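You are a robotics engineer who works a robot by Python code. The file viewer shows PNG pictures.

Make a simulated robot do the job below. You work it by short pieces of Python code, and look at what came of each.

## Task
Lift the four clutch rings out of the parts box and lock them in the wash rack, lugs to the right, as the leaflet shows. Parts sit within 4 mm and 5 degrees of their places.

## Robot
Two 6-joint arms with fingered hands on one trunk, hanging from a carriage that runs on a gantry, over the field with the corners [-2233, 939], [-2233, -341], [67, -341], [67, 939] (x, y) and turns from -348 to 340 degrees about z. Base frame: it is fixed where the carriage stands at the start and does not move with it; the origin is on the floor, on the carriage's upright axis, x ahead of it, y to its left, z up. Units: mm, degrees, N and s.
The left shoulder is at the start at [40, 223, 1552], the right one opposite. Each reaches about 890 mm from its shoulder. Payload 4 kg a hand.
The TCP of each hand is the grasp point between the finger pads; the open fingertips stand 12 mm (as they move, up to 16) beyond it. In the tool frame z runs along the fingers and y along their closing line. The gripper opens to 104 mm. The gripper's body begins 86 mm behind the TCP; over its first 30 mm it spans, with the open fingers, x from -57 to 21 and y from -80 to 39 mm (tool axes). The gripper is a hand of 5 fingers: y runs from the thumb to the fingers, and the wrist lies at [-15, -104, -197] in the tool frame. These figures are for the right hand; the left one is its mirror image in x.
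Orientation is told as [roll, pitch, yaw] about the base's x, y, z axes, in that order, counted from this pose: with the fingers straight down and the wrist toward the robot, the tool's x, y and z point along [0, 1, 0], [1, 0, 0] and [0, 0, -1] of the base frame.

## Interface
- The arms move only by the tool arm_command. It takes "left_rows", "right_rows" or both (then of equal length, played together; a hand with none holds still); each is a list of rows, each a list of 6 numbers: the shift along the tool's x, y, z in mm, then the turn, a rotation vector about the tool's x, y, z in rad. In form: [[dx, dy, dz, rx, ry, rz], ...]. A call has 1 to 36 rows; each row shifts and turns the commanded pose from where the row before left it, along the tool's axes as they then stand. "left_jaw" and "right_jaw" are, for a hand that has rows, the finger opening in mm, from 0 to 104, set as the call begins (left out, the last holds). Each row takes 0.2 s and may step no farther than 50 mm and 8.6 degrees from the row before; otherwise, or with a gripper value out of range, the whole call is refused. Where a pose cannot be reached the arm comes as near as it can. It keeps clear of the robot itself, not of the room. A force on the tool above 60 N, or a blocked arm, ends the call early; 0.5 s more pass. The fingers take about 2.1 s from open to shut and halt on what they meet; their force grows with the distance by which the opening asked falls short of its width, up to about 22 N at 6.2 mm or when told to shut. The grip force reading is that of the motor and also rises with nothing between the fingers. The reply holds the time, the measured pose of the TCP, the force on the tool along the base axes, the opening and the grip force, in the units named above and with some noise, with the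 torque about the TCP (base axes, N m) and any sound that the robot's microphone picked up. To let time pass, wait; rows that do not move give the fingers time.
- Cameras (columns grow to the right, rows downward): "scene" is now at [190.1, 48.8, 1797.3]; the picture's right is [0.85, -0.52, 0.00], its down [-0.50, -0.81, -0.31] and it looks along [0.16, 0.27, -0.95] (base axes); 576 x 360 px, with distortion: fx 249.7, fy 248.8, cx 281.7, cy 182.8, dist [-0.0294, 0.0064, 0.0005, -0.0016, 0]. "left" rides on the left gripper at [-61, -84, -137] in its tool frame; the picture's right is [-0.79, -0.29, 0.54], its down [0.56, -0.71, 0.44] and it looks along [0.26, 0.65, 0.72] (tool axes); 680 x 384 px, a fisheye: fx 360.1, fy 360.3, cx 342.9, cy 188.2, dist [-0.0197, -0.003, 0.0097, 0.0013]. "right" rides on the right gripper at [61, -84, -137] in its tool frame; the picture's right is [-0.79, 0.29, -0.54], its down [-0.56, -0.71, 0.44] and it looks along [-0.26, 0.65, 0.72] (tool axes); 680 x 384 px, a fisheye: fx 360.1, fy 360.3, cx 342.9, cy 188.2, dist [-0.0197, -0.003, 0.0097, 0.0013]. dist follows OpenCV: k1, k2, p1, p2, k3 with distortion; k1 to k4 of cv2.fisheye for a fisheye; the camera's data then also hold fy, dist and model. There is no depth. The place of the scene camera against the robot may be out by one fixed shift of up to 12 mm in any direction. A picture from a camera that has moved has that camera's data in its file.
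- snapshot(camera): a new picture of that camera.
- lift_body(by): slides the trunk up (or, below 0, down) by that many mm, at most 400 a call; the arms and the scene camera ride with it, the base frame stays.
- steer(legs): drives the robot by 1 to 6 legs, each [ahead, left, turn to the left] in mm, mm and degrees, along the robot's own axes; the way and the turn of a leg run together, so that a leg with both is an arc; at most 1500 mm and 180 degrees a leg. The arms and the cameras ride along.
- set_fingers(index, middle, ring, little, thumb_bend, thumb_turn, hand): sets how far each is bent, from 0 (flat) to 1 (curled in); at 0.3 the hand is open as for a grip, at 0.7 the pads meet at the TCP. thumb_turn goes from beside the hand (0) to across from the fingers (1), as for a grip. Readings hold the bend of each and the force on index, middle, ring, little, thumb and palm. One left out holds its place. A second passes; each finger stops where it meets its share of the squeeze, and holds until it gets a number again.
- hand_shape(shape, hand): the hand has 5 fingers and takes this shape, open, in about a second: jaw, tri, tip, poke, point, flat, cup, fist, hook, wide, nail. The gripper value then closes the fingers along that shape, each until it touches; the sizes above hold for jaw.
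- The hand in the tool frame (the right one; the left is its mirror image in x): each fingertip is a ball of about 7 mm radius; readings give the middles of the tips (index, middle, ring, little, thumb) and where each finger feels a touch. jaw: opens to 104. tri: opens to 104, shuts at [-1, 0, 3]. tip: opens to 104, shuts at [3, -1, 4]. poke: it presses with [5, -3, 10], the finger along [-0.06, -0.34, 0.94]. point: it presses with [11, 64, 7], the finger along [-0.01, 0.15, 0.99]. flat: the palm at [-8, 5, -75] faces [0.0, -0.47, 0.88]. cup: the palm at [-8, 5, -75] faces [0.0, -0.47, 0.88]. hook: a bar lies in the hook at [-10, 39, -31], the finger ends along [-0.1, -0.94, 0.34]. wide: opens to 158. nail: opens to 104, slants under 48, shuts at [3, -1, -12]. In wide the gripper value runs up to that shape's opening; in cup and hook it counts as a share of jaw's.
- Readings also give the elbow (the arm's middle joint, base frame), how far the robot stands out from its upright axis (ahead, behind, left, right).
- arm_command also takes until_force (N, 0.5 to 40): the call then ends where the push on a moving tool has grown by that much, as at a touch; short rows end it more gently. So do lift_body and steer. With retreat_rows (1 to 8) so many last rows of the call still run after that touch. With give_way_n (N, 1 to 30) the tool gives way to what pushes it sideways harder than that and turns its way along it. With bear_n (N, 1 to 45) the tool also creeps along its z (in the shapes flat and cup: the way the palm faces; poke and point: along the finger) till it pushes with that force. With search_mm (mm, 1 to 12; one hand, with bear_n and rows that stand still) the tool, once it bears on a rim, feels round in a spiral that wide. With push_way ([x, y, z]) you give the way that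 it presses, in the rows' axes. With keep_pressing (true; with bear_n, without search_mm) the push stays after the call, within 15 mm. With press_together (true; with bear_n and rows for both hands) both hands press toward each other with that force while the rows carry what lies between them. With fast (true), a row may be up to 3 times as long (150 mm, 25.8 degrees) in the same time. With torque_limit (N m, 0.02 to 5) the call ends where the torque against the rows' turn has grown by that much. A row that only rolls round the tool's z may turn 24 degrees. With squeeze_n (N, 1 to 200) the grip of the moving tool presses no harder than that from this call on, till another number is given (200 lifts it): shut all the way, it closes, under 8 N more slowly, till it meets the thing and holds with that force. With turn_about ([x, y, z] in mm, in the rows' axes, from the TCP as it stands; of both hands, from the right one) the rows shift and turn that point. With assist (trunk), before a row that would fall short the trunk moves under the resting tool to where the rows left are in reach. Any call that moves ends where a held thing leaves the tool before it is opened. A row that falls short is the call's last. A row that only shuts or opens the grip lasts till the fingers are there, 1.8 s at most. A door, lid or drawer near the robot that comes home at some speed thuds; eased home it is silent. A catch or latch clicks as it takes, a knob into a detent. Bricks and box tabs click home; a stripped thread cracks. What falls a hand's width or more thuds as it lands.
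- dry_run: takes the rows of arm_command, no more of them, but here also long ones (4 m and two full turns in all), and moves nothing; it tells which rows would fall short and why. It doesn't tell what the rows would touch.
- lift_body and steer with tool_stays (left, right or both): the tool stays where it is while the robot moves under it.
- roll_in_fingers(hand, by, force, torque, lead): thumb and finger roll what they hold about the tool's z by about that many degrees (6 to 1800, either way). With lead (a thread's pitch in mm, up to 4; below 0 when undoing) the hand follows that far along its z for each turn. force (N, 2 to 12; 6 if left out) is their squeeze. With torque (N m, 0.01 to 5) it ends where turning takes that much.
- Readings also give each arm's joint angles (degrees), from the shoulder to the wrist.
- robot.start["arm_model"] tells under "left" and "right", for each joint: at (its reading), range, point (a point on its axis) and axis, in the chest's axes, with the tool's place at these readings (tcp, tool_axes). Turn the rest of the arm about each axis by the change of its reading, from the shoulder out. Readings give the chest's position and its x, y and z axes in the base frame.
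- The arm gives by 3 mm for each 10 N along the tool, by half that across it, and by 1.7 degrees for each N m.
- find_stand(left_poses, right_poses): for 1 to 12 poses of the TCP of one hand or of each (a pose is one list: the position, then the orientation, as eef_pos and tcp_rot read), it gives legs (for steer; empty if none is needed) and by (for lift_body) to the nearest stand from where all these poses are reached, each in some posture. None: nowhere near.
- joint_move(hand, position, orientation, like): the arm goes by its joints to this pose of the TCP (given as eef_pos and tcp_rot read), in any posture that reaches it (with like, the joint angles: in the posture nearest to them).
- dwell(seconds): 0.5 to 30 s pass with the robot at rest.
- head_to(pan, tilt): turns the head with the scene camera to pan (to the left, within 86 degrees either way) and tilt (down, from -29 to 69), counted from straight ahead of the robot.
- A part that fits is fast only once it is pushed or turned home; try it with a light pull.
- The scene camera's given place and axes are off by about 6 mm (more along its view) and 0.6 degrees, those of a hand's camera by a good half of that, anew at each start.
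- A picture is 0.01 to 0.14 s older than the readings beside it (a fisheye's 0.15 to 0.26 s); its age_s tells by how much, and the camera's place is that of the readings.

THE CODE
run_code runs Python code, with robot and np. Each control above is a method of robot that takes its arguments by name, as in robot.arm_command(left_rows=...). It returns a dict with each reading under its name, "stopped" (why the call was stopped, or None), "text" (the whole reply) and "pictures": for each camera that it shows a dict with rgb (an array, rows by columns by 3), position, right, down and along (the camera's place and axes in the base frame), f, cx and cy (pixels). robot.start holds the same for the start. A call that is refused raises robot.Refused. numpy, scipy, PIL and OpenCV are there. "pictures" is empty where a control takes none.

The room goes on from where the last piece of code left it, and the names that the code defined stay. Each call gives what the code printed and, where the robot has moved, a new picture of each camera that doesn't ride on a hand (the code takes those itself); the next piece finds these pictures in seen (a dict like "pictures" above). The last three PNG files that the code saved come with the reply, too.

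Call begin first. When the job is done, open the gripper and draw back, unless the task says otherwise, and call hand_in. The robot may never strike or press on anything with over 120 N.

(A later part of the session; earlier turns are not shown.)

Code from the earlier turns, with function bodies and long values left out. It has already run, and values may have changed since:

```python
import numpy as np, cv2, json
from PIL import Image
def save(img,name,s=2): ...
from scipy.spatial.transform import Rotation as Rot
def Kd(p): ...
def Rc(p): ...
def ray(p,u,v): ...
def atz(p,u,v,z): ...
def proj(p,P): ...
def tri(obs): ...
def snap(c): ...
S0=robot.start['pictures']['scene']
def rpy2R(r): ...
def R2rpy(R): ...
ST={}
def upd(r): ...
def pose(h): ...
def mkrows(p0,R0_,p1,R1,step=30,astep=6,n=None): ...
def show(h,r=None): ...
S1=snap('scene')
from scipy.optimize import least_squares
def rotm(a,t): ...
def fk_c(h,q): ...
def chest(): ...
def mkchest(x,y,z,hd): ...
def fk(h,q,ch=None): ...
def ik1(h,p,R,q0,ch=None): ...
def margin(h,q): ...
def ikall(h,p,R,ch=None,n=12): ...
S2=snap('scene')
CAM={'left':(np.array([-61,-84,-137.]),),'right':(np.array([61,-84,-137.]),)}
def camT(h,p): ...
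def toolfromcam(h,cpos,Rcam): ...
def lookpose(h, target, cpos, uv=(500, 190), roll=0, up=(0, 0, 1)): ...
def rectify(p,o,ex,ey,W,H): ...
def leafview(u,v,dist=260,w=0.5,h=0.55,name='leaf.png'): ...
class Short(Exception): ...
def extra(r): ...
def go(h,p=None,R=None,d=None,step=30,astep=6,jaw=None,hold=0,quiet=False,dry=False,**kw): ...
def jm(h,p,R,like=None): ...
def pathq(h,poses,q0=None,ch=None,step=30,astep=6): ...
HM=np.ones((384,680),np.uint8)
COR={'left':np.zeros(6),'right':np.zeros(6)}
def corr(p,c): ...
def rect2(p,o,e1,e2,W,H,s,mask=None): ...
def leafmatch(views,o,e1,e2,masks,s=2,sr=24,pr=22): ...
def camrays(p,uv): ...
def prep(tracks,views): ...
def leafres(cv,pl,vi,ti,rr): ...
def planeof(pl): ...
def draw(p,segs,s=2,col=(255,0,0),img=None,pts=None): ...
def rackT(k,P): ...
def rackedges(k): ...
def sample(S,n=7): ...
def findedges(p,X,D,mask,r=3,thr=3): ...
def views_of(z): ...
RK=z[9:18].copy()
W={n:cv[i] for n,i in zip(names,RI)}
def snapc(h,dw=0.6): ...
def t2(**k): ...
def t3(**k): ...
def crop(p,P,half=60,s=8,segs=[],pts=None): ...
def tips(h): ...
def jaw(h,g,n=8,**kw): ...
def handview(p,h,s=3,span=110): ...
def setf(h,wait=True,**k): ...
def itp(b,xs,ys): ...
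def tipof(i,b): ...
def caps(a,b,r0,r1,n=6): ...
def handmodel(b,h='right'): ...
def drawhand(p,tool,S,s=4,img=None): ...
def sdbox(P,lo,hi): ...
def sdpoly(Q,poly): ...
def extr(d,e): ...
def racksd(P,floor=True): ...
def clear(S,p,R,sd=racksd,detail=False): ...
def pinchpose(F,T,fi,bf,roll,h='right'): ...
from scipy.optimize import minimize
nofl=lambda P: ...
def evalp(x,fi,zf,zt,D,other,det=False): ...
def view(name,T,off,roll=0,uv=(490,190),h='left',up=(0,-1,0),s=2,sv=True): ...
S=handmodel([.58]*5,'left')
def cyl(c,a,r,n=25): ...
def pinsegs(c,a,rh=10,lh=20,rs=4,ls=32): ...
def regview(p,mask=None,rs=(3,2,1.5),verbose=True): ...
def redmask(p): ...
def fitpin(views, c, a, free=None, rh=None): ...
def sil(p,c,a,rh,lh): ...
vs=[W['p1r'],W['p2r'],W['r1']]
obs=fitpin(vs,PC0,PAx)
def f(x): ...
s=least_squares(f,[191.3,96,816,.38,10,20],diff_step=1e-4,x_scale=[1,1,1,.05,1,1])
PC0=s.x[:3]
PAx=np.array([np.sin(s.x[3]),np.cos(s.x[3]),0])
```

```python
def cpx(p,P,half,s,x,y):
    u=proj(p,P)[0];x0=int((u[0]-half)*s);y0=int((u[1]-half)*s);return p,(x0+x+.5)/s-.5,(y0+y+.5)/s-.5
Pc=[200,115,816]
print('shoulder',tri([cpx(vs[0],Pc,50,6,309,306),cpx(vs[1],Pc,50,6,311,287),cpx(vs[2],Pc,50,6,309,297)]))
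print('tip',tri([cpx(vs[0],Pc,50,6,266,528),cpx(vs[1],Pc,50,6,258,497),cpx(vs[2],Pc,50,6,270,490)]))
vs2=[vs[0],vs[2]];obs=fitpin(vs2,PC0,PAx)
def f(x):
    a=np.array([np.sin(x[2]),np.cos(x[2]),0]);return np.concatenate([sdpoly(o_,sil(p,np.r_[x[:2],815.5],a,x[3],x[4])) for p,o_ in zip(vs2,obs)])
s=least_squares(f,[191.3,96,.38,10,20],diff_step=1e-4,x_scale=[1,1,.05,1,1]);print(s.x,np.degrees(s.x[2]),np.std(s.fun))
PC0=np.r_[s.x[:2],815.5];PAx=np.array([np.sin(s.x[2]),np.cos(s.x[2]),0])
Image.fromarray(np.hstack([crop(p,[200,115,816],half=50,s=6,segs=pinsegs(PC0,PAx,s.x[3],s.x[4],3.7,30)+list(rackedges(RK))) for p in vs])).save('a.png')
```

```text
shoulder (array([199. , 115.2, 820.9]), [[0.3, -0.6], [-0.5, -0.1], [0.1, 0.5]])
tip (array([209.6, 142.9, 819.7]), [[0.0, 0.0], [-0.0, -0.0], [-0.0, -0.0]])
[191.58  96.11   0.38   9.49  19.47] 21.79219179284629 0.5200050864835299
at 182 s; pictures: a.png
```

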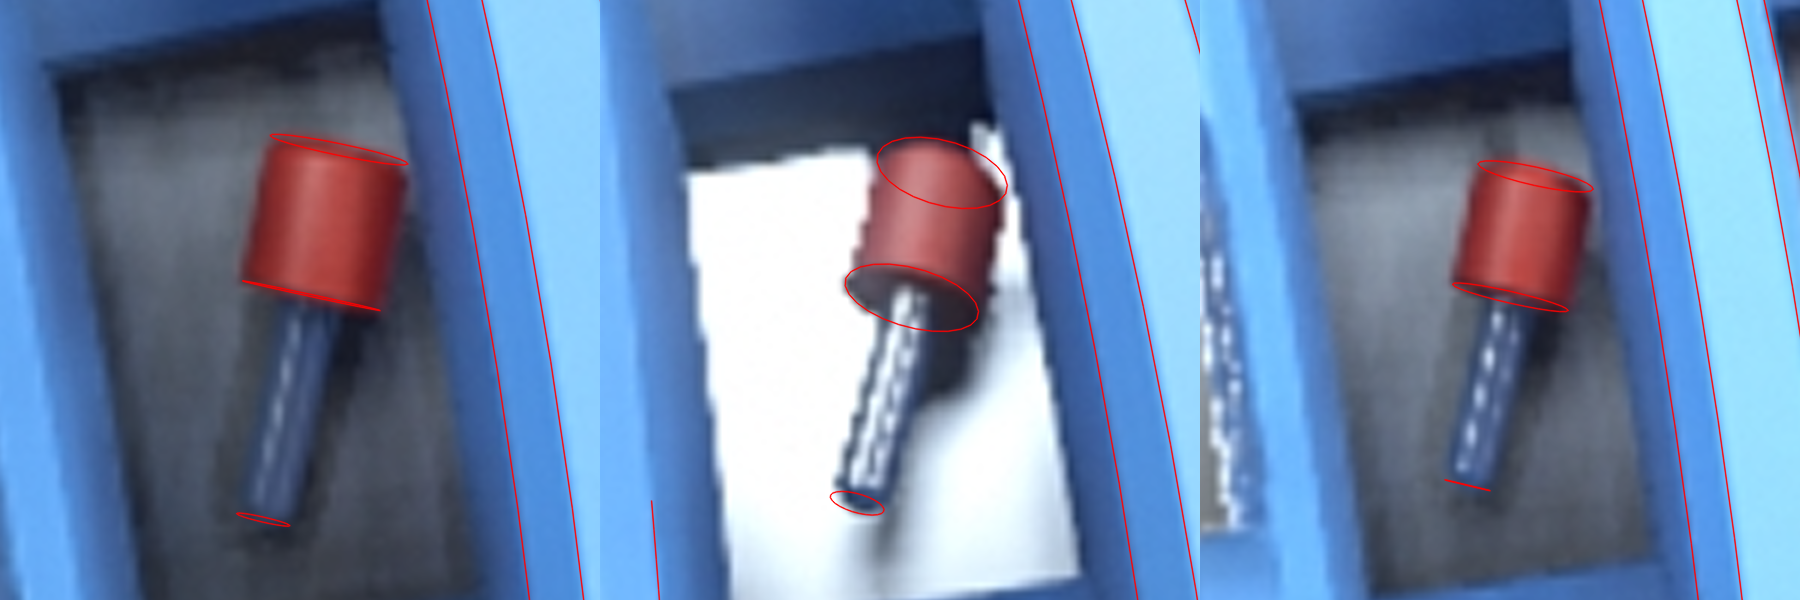

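```python
PC0=np.array([191.5,96.5,818.])
def pinsd(P,c=None,a=None):
    c=PC0 if c is None else c;a=PAx if a is None else a
    t=(P-c)@a;r=np.linalg.norm(P-c-t[:,None]*a,axis=1)
    return sdpoly(np.c_[t,np.maximum(r,1e-3)],[(0,-8),(0,8),(2,9.8),(20,9.8),(20,-9.8),(2,-9.8)]),extr(r-3.8,np.maximum(20-t,t-50))
for xf in(191,193,195):
  for xt in(190.5,192):
    for zf,zt in((824,817),(825,816)):
        res=[]
        for roll in np.arange(-14,15,1.):
            for bf in(.67,.7):
                F=np.array([xf,89.5-(xf-189)*.4,zf]);T=np.array([xt,125.5,zt]);p,R,bt=pinchpose(F,T,1,bf,roll)
                S=handmodel([bf,bf,0,0,bt-.06]);res.append((clear(S,p,R,nofl),roll,bf,p,R,S))
        c,roll,bf,p,R,S=max(res,key=lambda t:t[0]);print(xf,xt,zf,zt,roll,bf,p.round(1),R2rpy(R).round(1),clear(S,p,R,nofl,True),np.round(pinsd(np.array([F,T])),1).ravel())
```

```text
191 190.5 824 817 -5.0 0.7 [198.7  98.5 824.9] [ -8.  -10.2 -73.9] {'index': -0.1, 'middle': 1.8, 'ring': 9.1, 'little': 0.3, 'thumb': -0.6, 'palm': 4.0, 'wrist': 28.3} [ 7.4  6.8 27.6  7.9]
191 190.5 825 816 -5.0 0.7 [198.7  98.5 825.4] [ -8.7 -13.1 -73.9] {'index': 0.1, 'middle': 2.4, 'ring': 9.9, 'little': 1.9, 'thumb': -0.6, 'palm': 4.1, 'wrist': 24.5} [ 7.4  6.9 27.7  8.1]
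191 192 824 817 2.0 0.7 [198.7  98.3 825.8] [ -1.2 -12.  -76.2] {'index': 7.1, 'middle': 2.1, 'ring': 2.1, 'little': 1.3, 'thumb': 1.1, 'palm': 10.8, 'wrist': 26.0} [ 7.4  7.1 27.6  6.6]
191 192 825 816 -3.0 0.7 [199.   98.2 825.6] [ -6.8 -13.6 -76.2] {'index': 2.2, 'middle': 2.4, 'ring': 6.6, 'little': 1.4, 'thumb': 1.2, 'palm': 6.4, 'wrist': 24.1} [ 7.4  7.1 27.7  6.7]
193 190.5 824 817 -3.0 0.7 [200.1  98.1 825.2] [ -5.9 -10.5 -71.2] {'index': -0.2, 'middle': 1.5, 'ring': 11.4, 'little': 0.7, 'thumb': -0.9, 'palm': 5.5, 'wrist': 28.1} [ 7.4  6.8 27.7  7.9]
193 190.5 825 816 -4.0 0.7 [200.2  98.1 825.5] [ -7.6 -13.1 -71.2] {'index': -0.8, 'middle': 3.0, 'ring': 12.8, 'little': 2.6, 'thumb': -0.9, 'palm': 4.4, 'wrist': 24.7} [ 7.4  6.9 27.8  8.1]
193 192 824 817 -3.0 0.7 [200.5  97.8 825.2] [ -5.9 -10.5 -73.5] {'index': -0.1, 'middle': 1.4, 'ring': 9.7, 'little': 0.1, 'thumb': 0.8, 'palm': 5.1, 'wrist': 28.1} [ 7.4  7.1 27.7  6.6]
193 192 825 816 0.0 0.7 [200.4  97.9 826.1] [ -3.7 -14.1 -73.5] {'index': 3.2, 'middle': 3.1, 'ring': 7.8, 'little': 0.9, 'thumb': 0.9, 'palm': 9.7, 'wrist': 23.5} [ 7.4  7.1 27.8  6.7]
195 190.5 824 817 -2.0 0.7 [201.6  97.6 825.4] [ -4.8 -10.5 -68.7] {'index': -1.2, 'middle': 1.1, 'ring': 13.4, 'little': 1.2, 'thumb': -1.3, 'palm': 5.6, 'wrist': 28.2} [ 7.5  6.8 27.9  7.9]
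195 190.5 825 816 -2.0 0.7 [201.6  97.6 825.9] [ -5.5 -13.3 -68.7] {'index': -0.6, 'middle': 2.6, 'ring': 14.8, 'little': 2.4, 'thumb': -1.2, 'palm': 6.1, 'wrist': 24.7} [ 7.6  6.9 28.1  8.1]
195 192 824 817 0.0 0.7 [201.9  97.4 825.6] [ -2.9 -11.1 -70.9] {'index': 1.0, 'middle': 1.0, 'ring': 10.1, 'little': 0.0, 'thumb': 0.3, 'palm': 8.1, 'wrist': 27.5} [ 7.5  7.1 27.9  6.6]
195 192 825 816 -1.0 0.7 [202.   97.4 826. ] [ -4.5 -13.6 -70.9] {'index': 0.3, 'middle': 2.5, 'ring': 12.3, 'little': 1.6, 'thumb': 0.5, 'palm': 7.0, 'wrist': 24.3} [ 7.6  7.1 28.1  6.7]
at 182 s; pictures: none, as the robot has not moved
```

```python
F=np.array([192,88.3,825]);T=np.array([192,125.5,816.5]);PP,PRm,bt=pinchpose(F,T,1,.7,-1);print(PP,R2rpy(PRm),bt)
S=handmodel([.68,.68,0,0,.46])
for dz in(0,5,10,20,40,60): print(dz,clear(S,PP+[0,0,dz],PRm,racksd,True),clear(S,PP+[0,0,dz],PRm,lambda P:np.minimum(*pinsd(P))).round(1))
def goodq(h,q):
    # joint margin with rough self-collision and singularity limits
    return min(margin(h,q),(q[1]+10)*1.5,(q[3]-15),(abs(q[5])-8)*1.5)
QR0=np.array([-3,13,0,100,10,-60,5.])
out=[]
for hd in(-80,-60,-45,-30,-15,0):
  for cx in(60,-40,-140):
    for cy in(450,550,650,750):
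      for cz in(1450,1550):
        ch=mkchest(cx,cy,cz,hd);q,e=ik1('right',PP,PRm,QR0,ch)
        if e>1: continue
        q2,e2_=ik1('right',PP+[0,0,130],PRm,q,ch)
        if e2_>1: continue
        out.append((min(goodq('right',q),goodq('right',q2)),hd,cx,cy,cz,q.round(),q2.round()))
out.sort(key=lambda t:-t[0])
for t in out[:14]: print(*t)
```

```text
[199.66  98.08 826.03] [ -4.6  -13.28 -74.82] 0.5285265711868021
0 {'index': 3.0, 'middle': 1.8, 'ring': 6.6, 'little': 1.0, 'thumb': 0.7, 'palm': 8.8, 'wrist': 24.8} 2.4
5 {'index': 3.3, 'middle': 3.9, 'ring': 10.1, 'little': 4.9, 'thumb': 0.7, 'palm': 8.8, 'wrist': 29.8} 4.0
10 {'index': 3.6, 'middle': 3.9, 'ring': 13.4, 'little': 9.4, 'thumb': 0.7, 'palm': 8.8, 'wrist': 34.8} 5.5
20 {'index': 5.1, 'middle': 3.9, 'ring': 21.0, 'little': 18.3, 'thumb': 0.7, 'palm': 10.0, 'wrist': 44.8} 11.4
40 {'index': 8.9, 'middle': 3.9, 'ring': 37.0, 'little': 36.2, 'thumb': 0.7, 'palm': 22.4, 'wrist': 63.0} 25.6
60 {'index': 14.3, 'middle': 5.7, 'ring': 53.7, 'little': 55.1, 'thumb': 0.7, 'palm': 39.9, 'wrist': 77.1} 43.4
43.29597742413519 -15 -40 750 1450 [ -2.  20.   0.  59. -39. -44.  89.] [-10.  29.   0.  92. -21. -66.  75.]
38.32031219035105 0 -140 750 1450 [ -2.  27.   0.  53. -32. -48.  98.] [-15.  40.   0.  88. -13. -70.  90.]
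37.33782437989558 -30 60 750 1450 [ -1.  15.   0.  62. -43. -36.  79.] [ -7.  20.   0.  94. -24. -59.  59.]
35.11897245896985 0 -140 650 1450 [ -7.  18.   0.  67. -39. -59.  98.] [-15.  26.   0.  98. -25. -80.  86.]
33.75851505064794 -15 60 650 1550 [-13.  14.   0.  49. -68. -36. 121.] [-27.  18.   0.  90. -42. -54.  92.]
33.643858265362205 -15 60 750 1450 [-18.  27.   0.  70. -36. -42.  97.] [-32.  43.   0. 102. -17. -63.  93.]
32.02314226055272 -15 60 650 1450 [-24.  16.   0.  82. -46. -50.  96.] [-33.  25.   0. 112. -31. -70.  84.]
31.024413806200684 -15 -40 650 1450 [ -9.  11.   0.  72. -47. -52.  89.] [-14.  15.   0. 102. -34. -71.  71.]
30.303090593056638 0 -40 650 1550 [-11.  16.   0.  45. -56. -43. 123.] [-27.  23.   0.  88. -34. -63. 102.]
29.90750819430837 0 -40 650 1450 [-24.  21.   0.  80. -38. -59. 104.] [-36.  35.   0. 110. -23. -79. 100.]
27.652364377235394 -30 -40 750 1450 [ 15.   8.   0.  44. -54. -36.  83.] [  9.  10.   0.  80. -33. -58.  55.]
26.35855332357279 0 -40 550 1450 [-25.   8.   0.  85. -50. -64. 102.] [-31.  11.   0. 114. -41. -81.  86.]
24.773985841098124 0 -40 550 1550 [-14.   7.   0.  54. -62. -51. 122.] [-27.   8.   0.  93. -47. -67.  98.]
24.63231310419534 -15 -140 650 1450 [  8.   6.   0.  55. -53. -51.  90.] [  3.   8.   0.  86. -40. -70.  67.]
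at 182 s; pictures: none, as the robot has not moved
```

```python
print('fence bolts',tri([(S0,1340/3,65/3),(S2,1620/3,787/3),(S1,287/3,498/3)]))
def stand(x,y,hd,z=None):
    x0,y0,h0=ST['robot x, y, heading'];d=rotm([0,0,1],np.radians(-h0))@[x-x0,y-y0,0]
    legs=[]
    if np.hypot(d[0],d[1])>3: legs.append([float(d[0]),float(d[1]),0])
    if abs(hd-h0)>.7: legs.append([0,0,float(hd-h0)])
    if legs:
        r=upd(robot.steer(legs=legs));print(extra(r),r['stopped'])
    if z is not None and abs(z-ST['chest position'][2])>3:
        r=upd(robot.lift_body(by=float(z-ST['chest position'][2])));print(extra(r),r['stopped'])
    upd(robot.dwell(seconds=1));print(ST['robot x, y, heading'],ST['chest position']);show('left');show('right')
def rel(p,rpy):
    c,A=chest();hd=np.degrees(np.arctan2(A[1,0],A[0,0]));return c+A@np.array(p,float),[rpy[0],rpy[1],rpy[2]+hd]
go('left',d=[0,0,120])
go('left',*rel([400,300,-430],[0,0,0]))
stand(55,750,-30,1520)
```

```text
fence bolts (array([1151.7,  467.8, 1130.2]), [[-3.6, -3.1], [-4.4, -3.3], [8.1, -4.0]])
left pos [273.2, 199.3, 1053.9] rot [-6.9, 5.4, -66.9] F [0.2, -0.6, -0.2] M [-0.03, -0.01, -0.02] gap 29.2 gf 0.1 J [-18.8, 25.7, 0.0, 100.8, 12.4, -50.6, 35.8] stopped None
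left pos [153.2, 169.7, 1192.7] rot [0.0, -0.3, -89.8] F [-0.6, -0.2, 0.1] M [0.02, -0.01, 0.0] gap 29.2 gf 0.2 J [-12.2, 9.5, 0.0, 127.2, 6.2, -77.4, 6.1] stopped None
[] None
[] None
[51.4, 747.0, -30.2] [53.5, 747.3, 1520.2]
left pos [549.9, 804.4, 1089.5] rot [-0.1, -0.2, -30.0] F [0.2, -0.4, 0.7] M [0.01, -0.02, -0.01] gap 29.2 gf 0.0 J [-12.3, 9.6, 0.0, 127.1, 6.4, -77.3, 6.3] stopped None
right pos [298.2, 253.5, 1076.9] rot [0.1, -0.1, -29.9] F [-0.4, -1.0, -0.7] M [-0.01, 0.03, 0.03] gap 52.3 gf 0.0 J [-2.0, 8.0, 0.0, 115.4, 6.7, -76.0, 3.2] stopped None
at 192 s; pictures: scene
```

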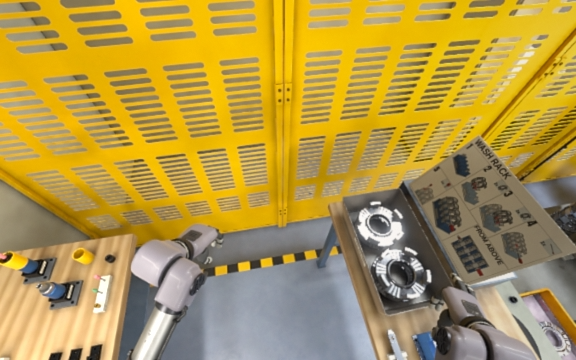

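```python
upd(robot.head_to(pan=-45,tilt=58))
setf('right',index=0.6,middle=0.6,ring=0.6,little=0.6,thumb_bend=0.55,thumb_turn=1);setf('right',ring=0.6,little=0.6)
HMR=cv2.erode(HM[:,::-1].copy(),np.ones((15,15),np.uint8))
S=handmodel([.6]*5)
for nm,T,off,roll in(('q1',[110,118,850],[0,40,320],-10),('q2',[110,118,850],[60,170,280],-30),('q3',[110,118,850],[-120,60,300],-50),('q4',[110,118,850],[100,20,310],10),('q5',[110,118,850],[-60,150,300],0)):
    p,R=lookpose('right',np.array(T,float),np.array(T,float)+off,uv=(190,190),roll=roll,up=(0,-1,0));c=clear(S,p,R);print(nm,p.round(),R2rpy(R).round(),round(c))
    if c>35: view(nm,T,off,roll=roll,uv=(190,190),h='right',sv=False)
qn=[n for n in('q1','q2','q3','q4','q5') if n in W]
ims=[draw(W[n],rackedges(RK))[:,:800] for n in qn]+[np.zeros((768,800,3),np.uint8)]*4
Image.fromarray(np.vstack([np.hstack(ims[:2]),np.hstack(ims[2:4])])).save('a.png')
```

```text
q1 [  36.  160. 1014.] [  -2.   22. -115.] 85
right pos [34.7, 160.7, 1016.2] rot [-2.0, 21.7, -115.3] F [0.2, 0.2, -0.6] M [0.0, -0.03, 0.02] gap 33.1 gf 0.0 J [-30.4, 54.8, 0.0, 110.9, 32.5, -78.3, 105.6] stopped None
q2 [  68.  205. 1019.] [-14.  -4. -95.] 123
right pos [69.1, 203.9, 1019.1] rot [-14.5, -4.1, -95.4] F [0.4, -0.7, -0.2] M [0.01, -0.01, -0.01] gap 33.1 gf 0.0 J [-19.8, 15.4, 0.0, 109.4, -28.6, -87.4, 67.2] stopped None
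q3 [-21. 119. 988.] [ 14.  12. -72.] 48
right pos [-23.1, 120.5, 987.0] rot [14.0, 11.8, -72.2] F [0.2, 0.2, -0.9] M [-0.04, -0.01, 0.0] gap 33.1 gf 0.1 J [-56.6, 67.9, 0.0, 94.1, 11.0, -14.5, 102.4] stopped None
q4 [ 103.  174. 1030.] [ -15.   12. -140.] 126
no path [ 103.  174. 1030.] [ -15.   12. -140.] [   1.   25.    0.   96.    5. -115.   99.] 10.722089882133693 10.99638177054635
q5 [ 12. 231. 986.] [  20.   12. -121.] 79
right pos [13.8, 231.0, 987.3] rot [19.2, 12.5, -120.7] F [1.0, -0.5, -0.6] M [0.0, -0.02, -0.05] gap 33.1 gf 0.2 J [-46.7, 34.8, 0.0, 116.3, -7.7, -62.1, 129.5] stopped None
at 211 s; pictures: scene, a.png
```

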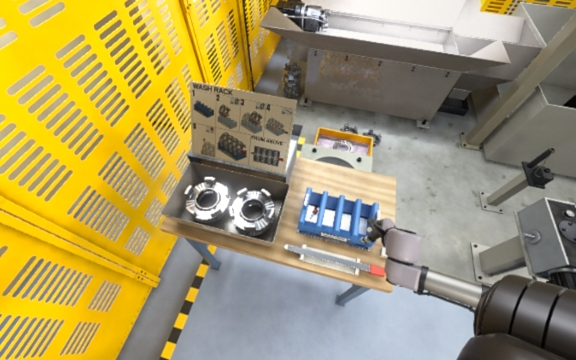

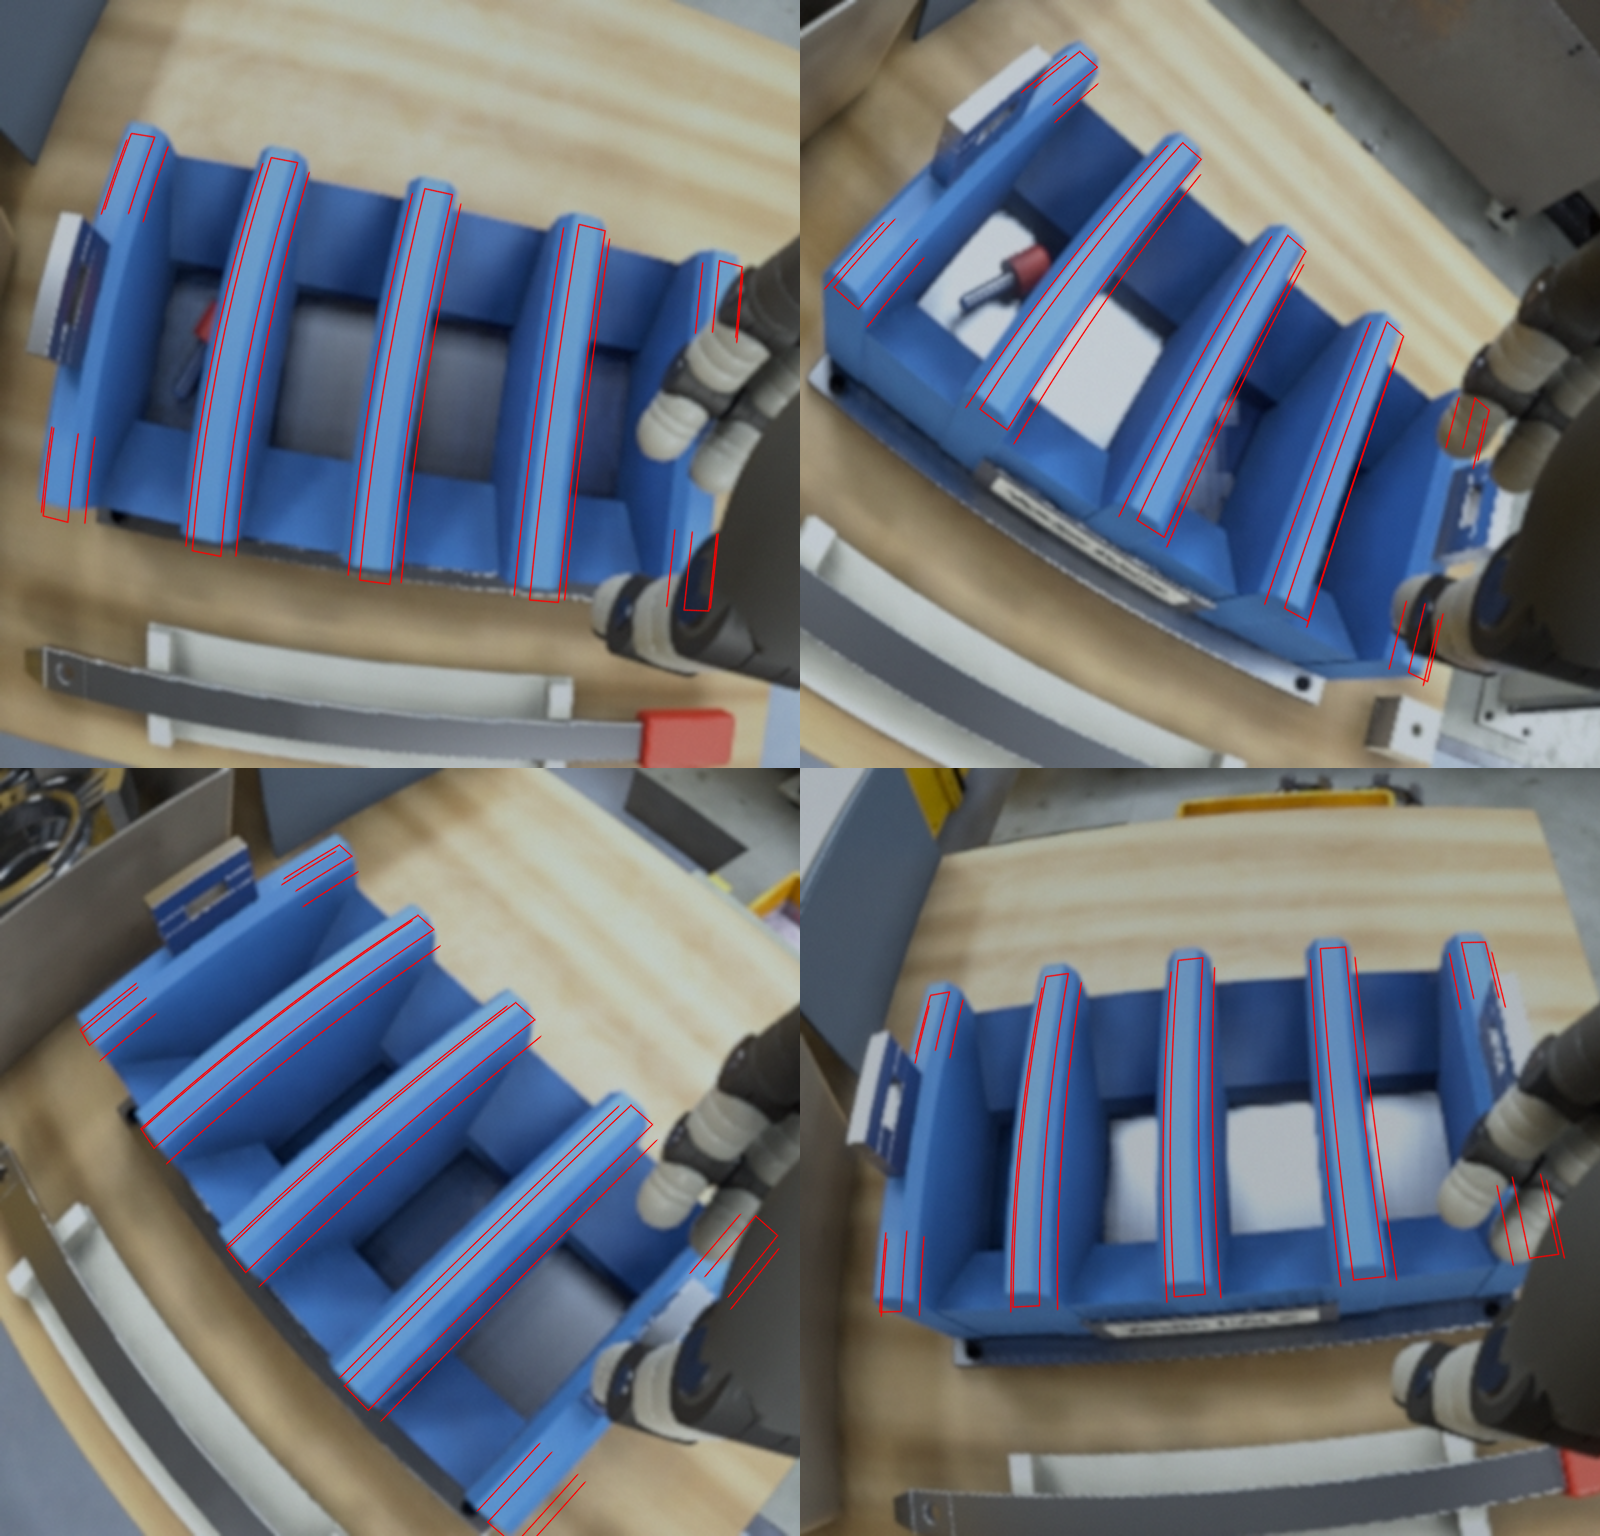

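```python
QV=[W[n] for n in qn]
z=np.zeros(6+6*len(QV));z[3]=-5.5/360;z[4]=2/360
def views_q(z): return [corr(corr(p,z[:6]),z[6+6*i:12+6*i]) for i,p in enumerate(QV)]
X,D=sample(rackedges(RK),9)
for r_ in[4,3,2,2,1.5]:
    E=[findedges(p,X,D,HMR,r=r_,thr=1.5) for p in views_q(z)]
    def f(z):
        out=np.concatenate([(((proj(p,X)-u)*n).sum(1))[ok] for p,(u,n,ok) in zip(views_q(z),E)]);out=np.sign(out)*np.sqrt(np.log1p((out/.6)**2))*.6
        return np.r_[out,z[:3]/3,z[3:6]/.006,(z[6:].reshape(-1,6)/[.5,.5,.5,.001,.001,.001]).ravel()]
    s=least_squares(f,z,x_scale='jac',max_nfev=15);z=s.x;print(z[:3].round(1),np.degrees(z[3:6]).round(2),s.cost.round())
print((z[6:].reshape(-1,6)*[1,1,1,57.3,57.3,57.3]).round(2))
COR['right']=z[:6].copy()
ims=[draw(corr(p,COR['right']),rackedges(RK))[:,:800] for p in QV]
Image.fromarray(np.vstack([np.hstack(ims[:2]),np.hstack(ims[2:4])])).save('a.png')
```

```text
[3.  3.7 0.4] [-0.25 -0.09 -0.24] 112.0
[3.2 3.7 0.3] [-0.24 -0.12 -0.25] 72.0
[3.2 3.8 0.4] [-0.24 -0.13 -0.24] 65.0
[3.2 3.7 0.3] [-0.24 -0.12 -0.24] 64.0
[3.3 3.8 0.4] [-0.23 -0.13 -0.23] 57.0
[[-0.34 -0.05 -0.23 -0.02 -0.02  0.03]
 [-0.68 -0.15  0.09  0.04 -0.05 -0.03]
 [ 0.81  0.67  0.15 -0.04  0.03  0.  ]
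 [ 0.29 -0.37 -0.    0.02  0.03 -0.01]]
at 211 s; pictures: a.png
```

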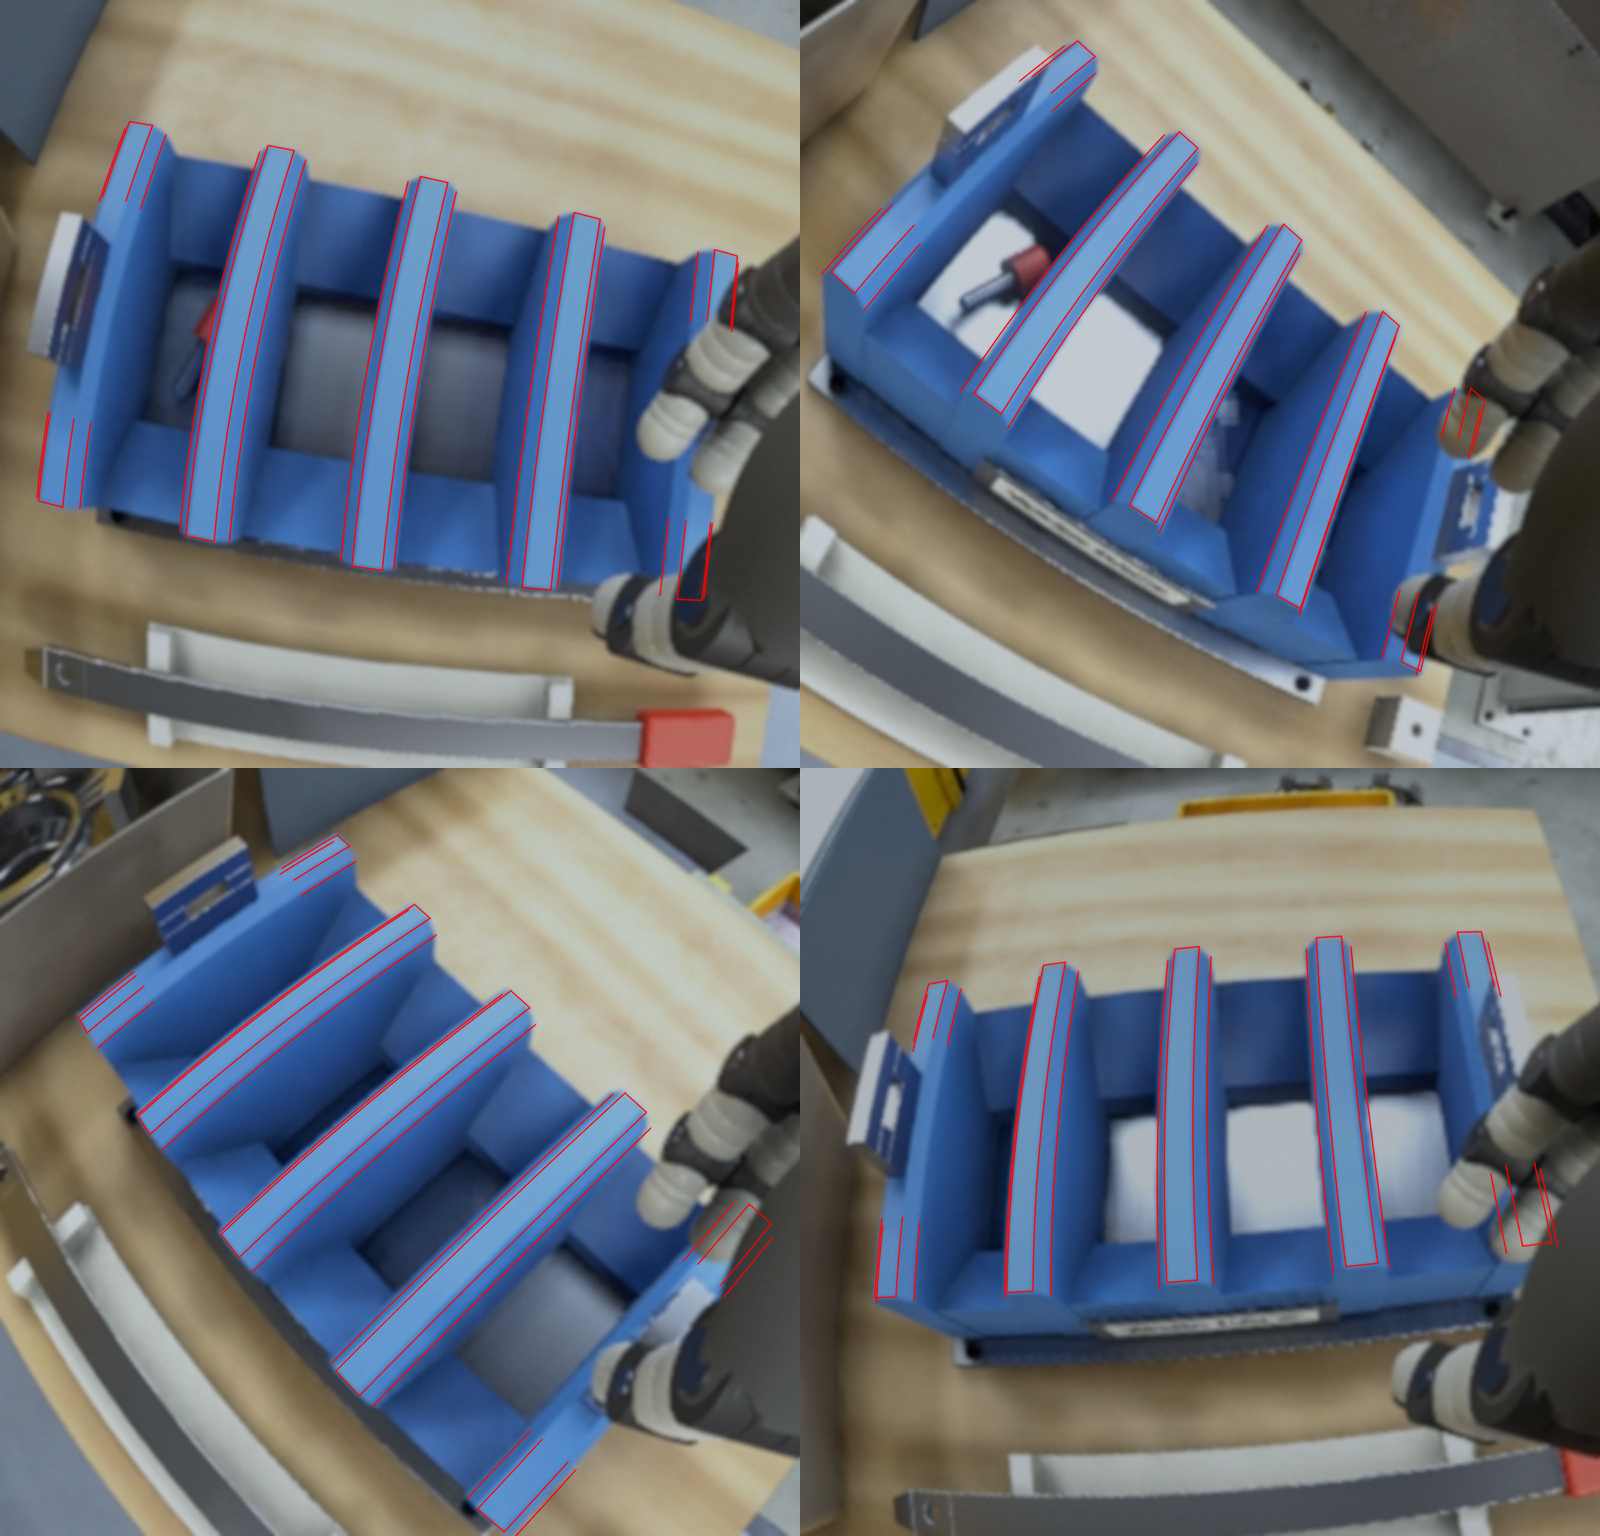

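```python
go('right',d=[0,0,40])
setf('right',index=0.68,middle=0.68,ring=0,little=0,thumb_bend=0.46,thumb_turn=1);setf('right',ring=0,little=0);tips('right')
go('right',PP+[0,0,150],PRm);go('right',PP+[0,0,110],PRm)
def mv(h,d=(0,0,0),rv=(0,0,0),n=1,hold=0,**kw):
    # relative move in base axes, from the commanded pose
    p0,R0_=pose(h);R1=Rot.from_rotvec(np.radians(rv)).as_matrix()@R0_
    rows=mkrows(p0,R0_,p0+np.array(d,float),R1,n=n)+[[0.]*6]*hold
    r=upd(robot.arm_command(**{h+'_rows':rows},**kw));x=extra(r)
    if x: print(x)
    if 'out of reach' in r['text']: raise Short()
    return r
tt,Rr=CAM['right']
for i in range(6):
    mv('right',[0,0,15]);mv('right',[0,0,-15]);upd(robot.dwell(seconds=.6));p=snap('right')
    pr=regview(corr(p,COR['right']),HMR,verbose=False)
    print(ST['right_eef_pos'],ST['right_tcp_rot'],p['position'],pr['position'].round(1),camT('right',p)[0].round(1),ST['right_contact_force'])
tips('right');save(drawhand(pr,pose('right'),handmodel(ST['right_bend'][:5]),s=2,img=draw(pr,list(rackedges(RK))+pinsegs(PC0,PAx))),'a.png',1)
```

```text
right pos [12.3, 231.7, 1025.8] rot [19.1, 12.4, -120.7] F [0.2, -0.3, 0.1] M [0.0, 0.02, 0.03] gap 33.1 gf 0.2 J [-53.4, 45.4, 0.0, 124.1, -5.0, -65.7, 139.2] stopped None
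fingers gap 34.2 bend [0.69, 0.68, 0.0, 0.0, 0.45, 1.0] tips [[6.5, 8.9, 4.1], [-9.9, 10.2, 3.7], [-34.8, 98.1, -23.4], [-59.3, 74.9, -37.8], [-0.3, -39.7, 3.2]] ff [0.1, 0.0, 0.0, 0.0, 0.0, 0.1]
right pos [201.2, 97.3, 976.6] rot [-4.4, -13.4, -75.1] F [-0.4, 0.2, -0.1] M [0.01, -0.01, -0.03] gap 34.2 gf 0.1 J [-4.1, 16.6, 0.0, 82.7, -30.6, -50.5, 63.6] stopped None
right pos [199.0, 97.2, 936.7] rot [-4.3, -13.5, -74.6] F [0.5, -0.2, 0.7] M [0.01, -0.03, 0.01] gap 34.2 gf 0.1 J [-2.7, 15.2, 0.0, 73.0, -36.0, -43.0, 69.5] stopped None
[198.3, 97.6, 938.2] [-4.4, -13.4, -74.6] [ 238.4  225.8 1046.3] [ 234.2  225.3 1045.7] [  62.4  -84.8 -136.5] [-0.5, 0.2, 0.3]
[198.5, 98.1, 938.1] [-4.4, -13.4, -74.6] [ 238.5  225.8 1046.1] [ 234.4  225.3 1045.6] [  62.2  -84.4 -136.3] [-0.6, 1.2, 0.4]
[198.8, 97.4, 937.4] [-4.3, -13.3, -74.7] [ 238.5  225.7 1046.3] [ 234.2  225.3 1045.9] [  62.   -85.2 -137.1] [-0.6, 0.7, 0.5]
[198.4, 97.4, 937.5] [-4.4, -13.4, -74.7] [ 238.3  225.8 1046.5] [ 234.   225.3 1046.2] [  62.   -85.  -137.5] [0.6, 0.2, 0.1]
[199.3, 98.0, 937.0] [-4.4, -13.4, -74.6] [ 239.5  225.8 1046. ] [ 234.6  225.8 1045.4] [  62.3  -84.2 -137.3] [-0.6, 0.0, 0.2]
[199.5, 98.1, 937.5] [-4.3, -13.4, -74.6] [ 239.   225.9 1045.9] [ 234.2  226.  1045.4] [  62.   -84.5 -136.6] [0.4, -0.6, -0.5]
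fingers gap 34.2 bend [0.69, 0.68, 0.0, 0.0, 0.45, 1.0] tips [[6.5, 8.9, 4.1], [-9.9, 10.2, 3.7], [-34.8, 98.1, -23.4], [-59.3, 74.9, -37.8], [-0.3, -39.7, 3.2]] ff [0.0, 0.1, 0.1, 0.1, 0.1, 0.0]
at 230 s; pictures: scene, a.png
```

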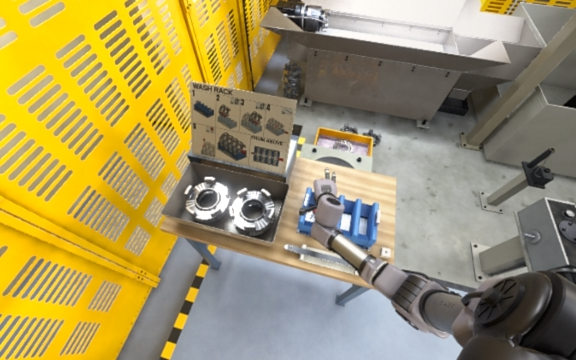

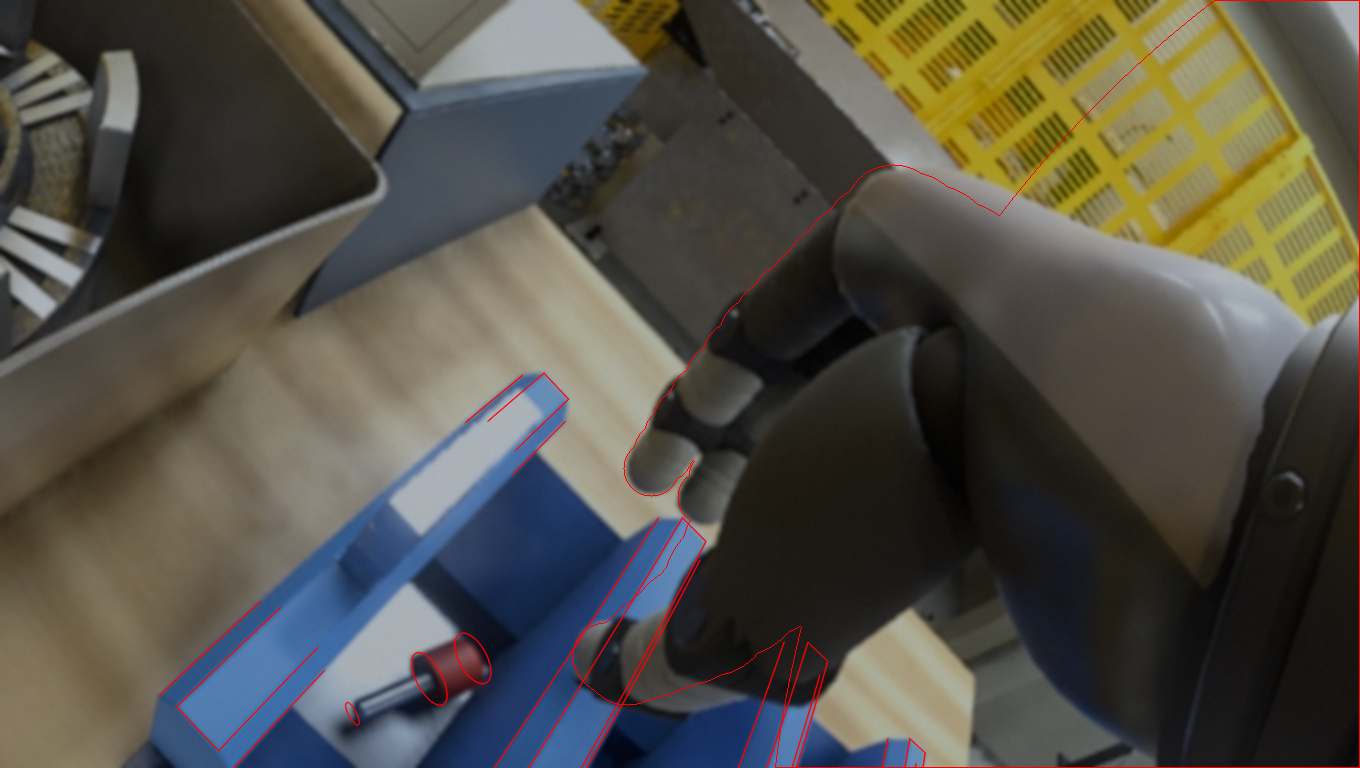

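```python
mv('right',[1.9,0.4,0])
def fshow(h): show(h);print('   ff',ST[h+'_finger forces'],'tips',ST[h+'_fingertips'])
for dz in(-45,-25,-20):
    r=mv('right',[0,0,dz],n=int(abs(dz)/4),hold=0,until_force=4);upd(robot.dwell(seconds=.5));print(r['stopped']);fshow('right')
    if r['stopped']: break
p=snapc('right',0);save(draw(p,list(rackedges(RK))+pinsegs(PC0,PAx)),'a.png',1)
```

```text
None
right pos [200.2, 97.0, 893.3] rot [-4.3, -13.4, -74.7] F [-0.3, -0.4, 0.3] M [-0.04, -0.02, 0.0] gap 34.2 gf 0.0 J [0.9, 14.1, 0.0, 59.2, -45.5, -34.9, 79.8] stopped None
   ff [0.1, 0.0, 0.0, 0.1, 0.0, 0.0] tips [[6.5, 8.9, 4.1], [-9.9, 10.2, 3.7], [-34.8, 98.1, -23.4], [-59.3, 74.9, -37.8], [-0.3, -39.7, 3.2]]
None
right pos [200.2, 97.9, 868.4] rot [-4.3, -13.5, -74.9] F [2.7, -0.3, -0.5] M [-0.03, 0.02, -0.12] gap 33.1 gf 1.7 J [3.5, 13.7, 0.0, 50.2, -53.6, -30.6, 88.7] stopped None
   ff [0.0, 0.0, 0.1, 0.2, 2.4, 0.0] tips [[6.5, 8.9, 4.1], [-9.9, 10.2, 3.7], [-34.8, 98.1, -23.4], [-59.3, 74.9, -37.8], [-0.1, -38.9, 3.3]]
None
right pos [201.6, 97.2, 846.9] rot [-4.2, -13.4, -74.8] F [2.3, 0.0, 0.0] M [0.0, 0.02, -0.11] gap 34.4 gf 0.7 J [6.2, 13.8, 0.0, 41.5, -62.7, -27.0, 98.6] stopped None
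   ff [0.0, 0.0, 0.0, 0.0, 1.9, 0.0] tips [[6.5, 8.9, 4.1], [-9.9, 10.2, 3.7], [-34.8, 98.1, -23.4], [-59.3, 74.9, -37.8], [0.1, -39.4, 4.0]]
at 238 s; pictures: scene, a.png
```

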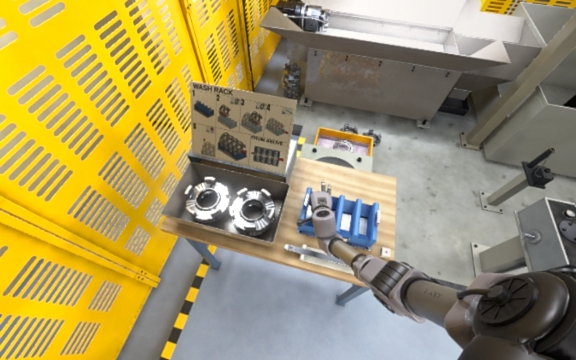

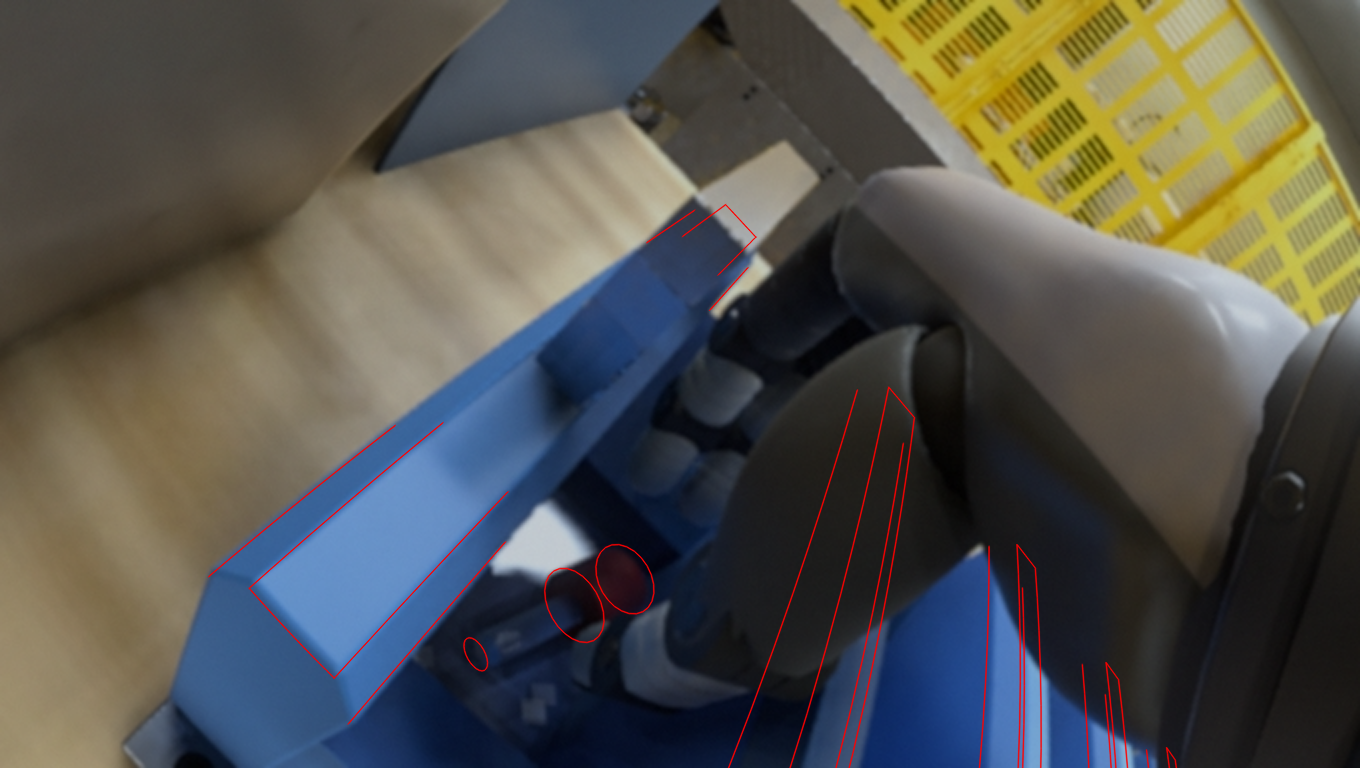

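```python
def bright(p,g=0.55):
    q=dict(p);q['rgb']=(255*(p['rgb']/255.)**g).astype(np.uint8);return q
def wtips(h):
    p,R=pose(h);return (np.array(ST[h+'_fingertips'])@R.T+p).round(1)
for dz in(-10,-6,-5):
    r=mv('right',[0,0,dz],n=int(abs(dz)/1.5),until_force=3);upd(robot.dwell(seconds=.5));print(r['stopped']);fshow('right');print(wtips('right')[[1,4]])
    if r['stopped']: break
p=snapc('right',0);save(crop(bright(p),[197,112,818],half=110,s=4,segs=pinsegs(PC0,PAx,9.8,20,3.8,30)),'a.png',1)
```

```text
None
right pos [198.9, 96.8, 837.0] rot [-4.4, -13.4, -74.6] F [1.3, 0.8, -0.4] M [0.02, 0.01, -0.01] gap 29.1 gf 0.3 J [7.7, 14.1, 0.0, 36.9, -68.4, -25.1, 104.8] stopped None
   ff [0.0, 0.1, 0.0, 0.0, 0.5, 0.0] tips [[6.5, 8.9, 4.1], [-9.9, 10.2, 3.7], [-34.8, 98.1, -23.4], [-59.3, 74.9, -37.8], [0.6, -34.5, 4.3]]
[[191.9  83.9 836.5]
 [190.5 128.3 824.8]]
None
right pos [200.5, 97.6, 831.7] rot [-4.4, -13.5, -74.7] F [1.1, 0.3, 0.1] M [-0.05, 0.02, -0.07] gap 27.6 gf 0.4 J [8.8, 14.2, 0.0, 33.7, -72.8, -24.3, 109.5] stopped None
   ff [0.0, 0.0, 0.1, 0.1, 1.6, 0.0] tips [[6.5, 8.9, 4.1], [-9.9, 10.2, 3.7], [-34.8, 98.1, -23.4], [-59.3, 74.9, -37.8], [-0.1, -33.4, 3.0]]
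[[193.5  84.7 831.2]
 [191.8 128.2 821. ]]
stopped in row 3 (right hand): the force on the tool changed by as much as was asked; the commanded pose now lies on the row's line, as far along as the tool got
right pos [201.3, 97.0, 827.5] rot [-4.4, -13.4, -74.6] F [0.0, 4.0, 3.2] M [-0.05, 0.01, -0.05] gap 27.4 gf 2.4 J [9.6, 14.3, 0.0, 31.5, -75.7, -23.7, 112.5] stopped None
   ff [0.1, 4.2, 0.1, 0.0, 0.4, 0.0] tips [[6.5, 8.9, 4.1], [-10.6, 11.3, 3.4], [-34.8, 98.1, -23.4], [-59.3, 74.9, -37.8], [1.1, -33.0, 3.6]]
[[193.9  83.  827.6]
 [193.8 127.3 816.3]]
at 244 s; pictures: scene, a.png
```

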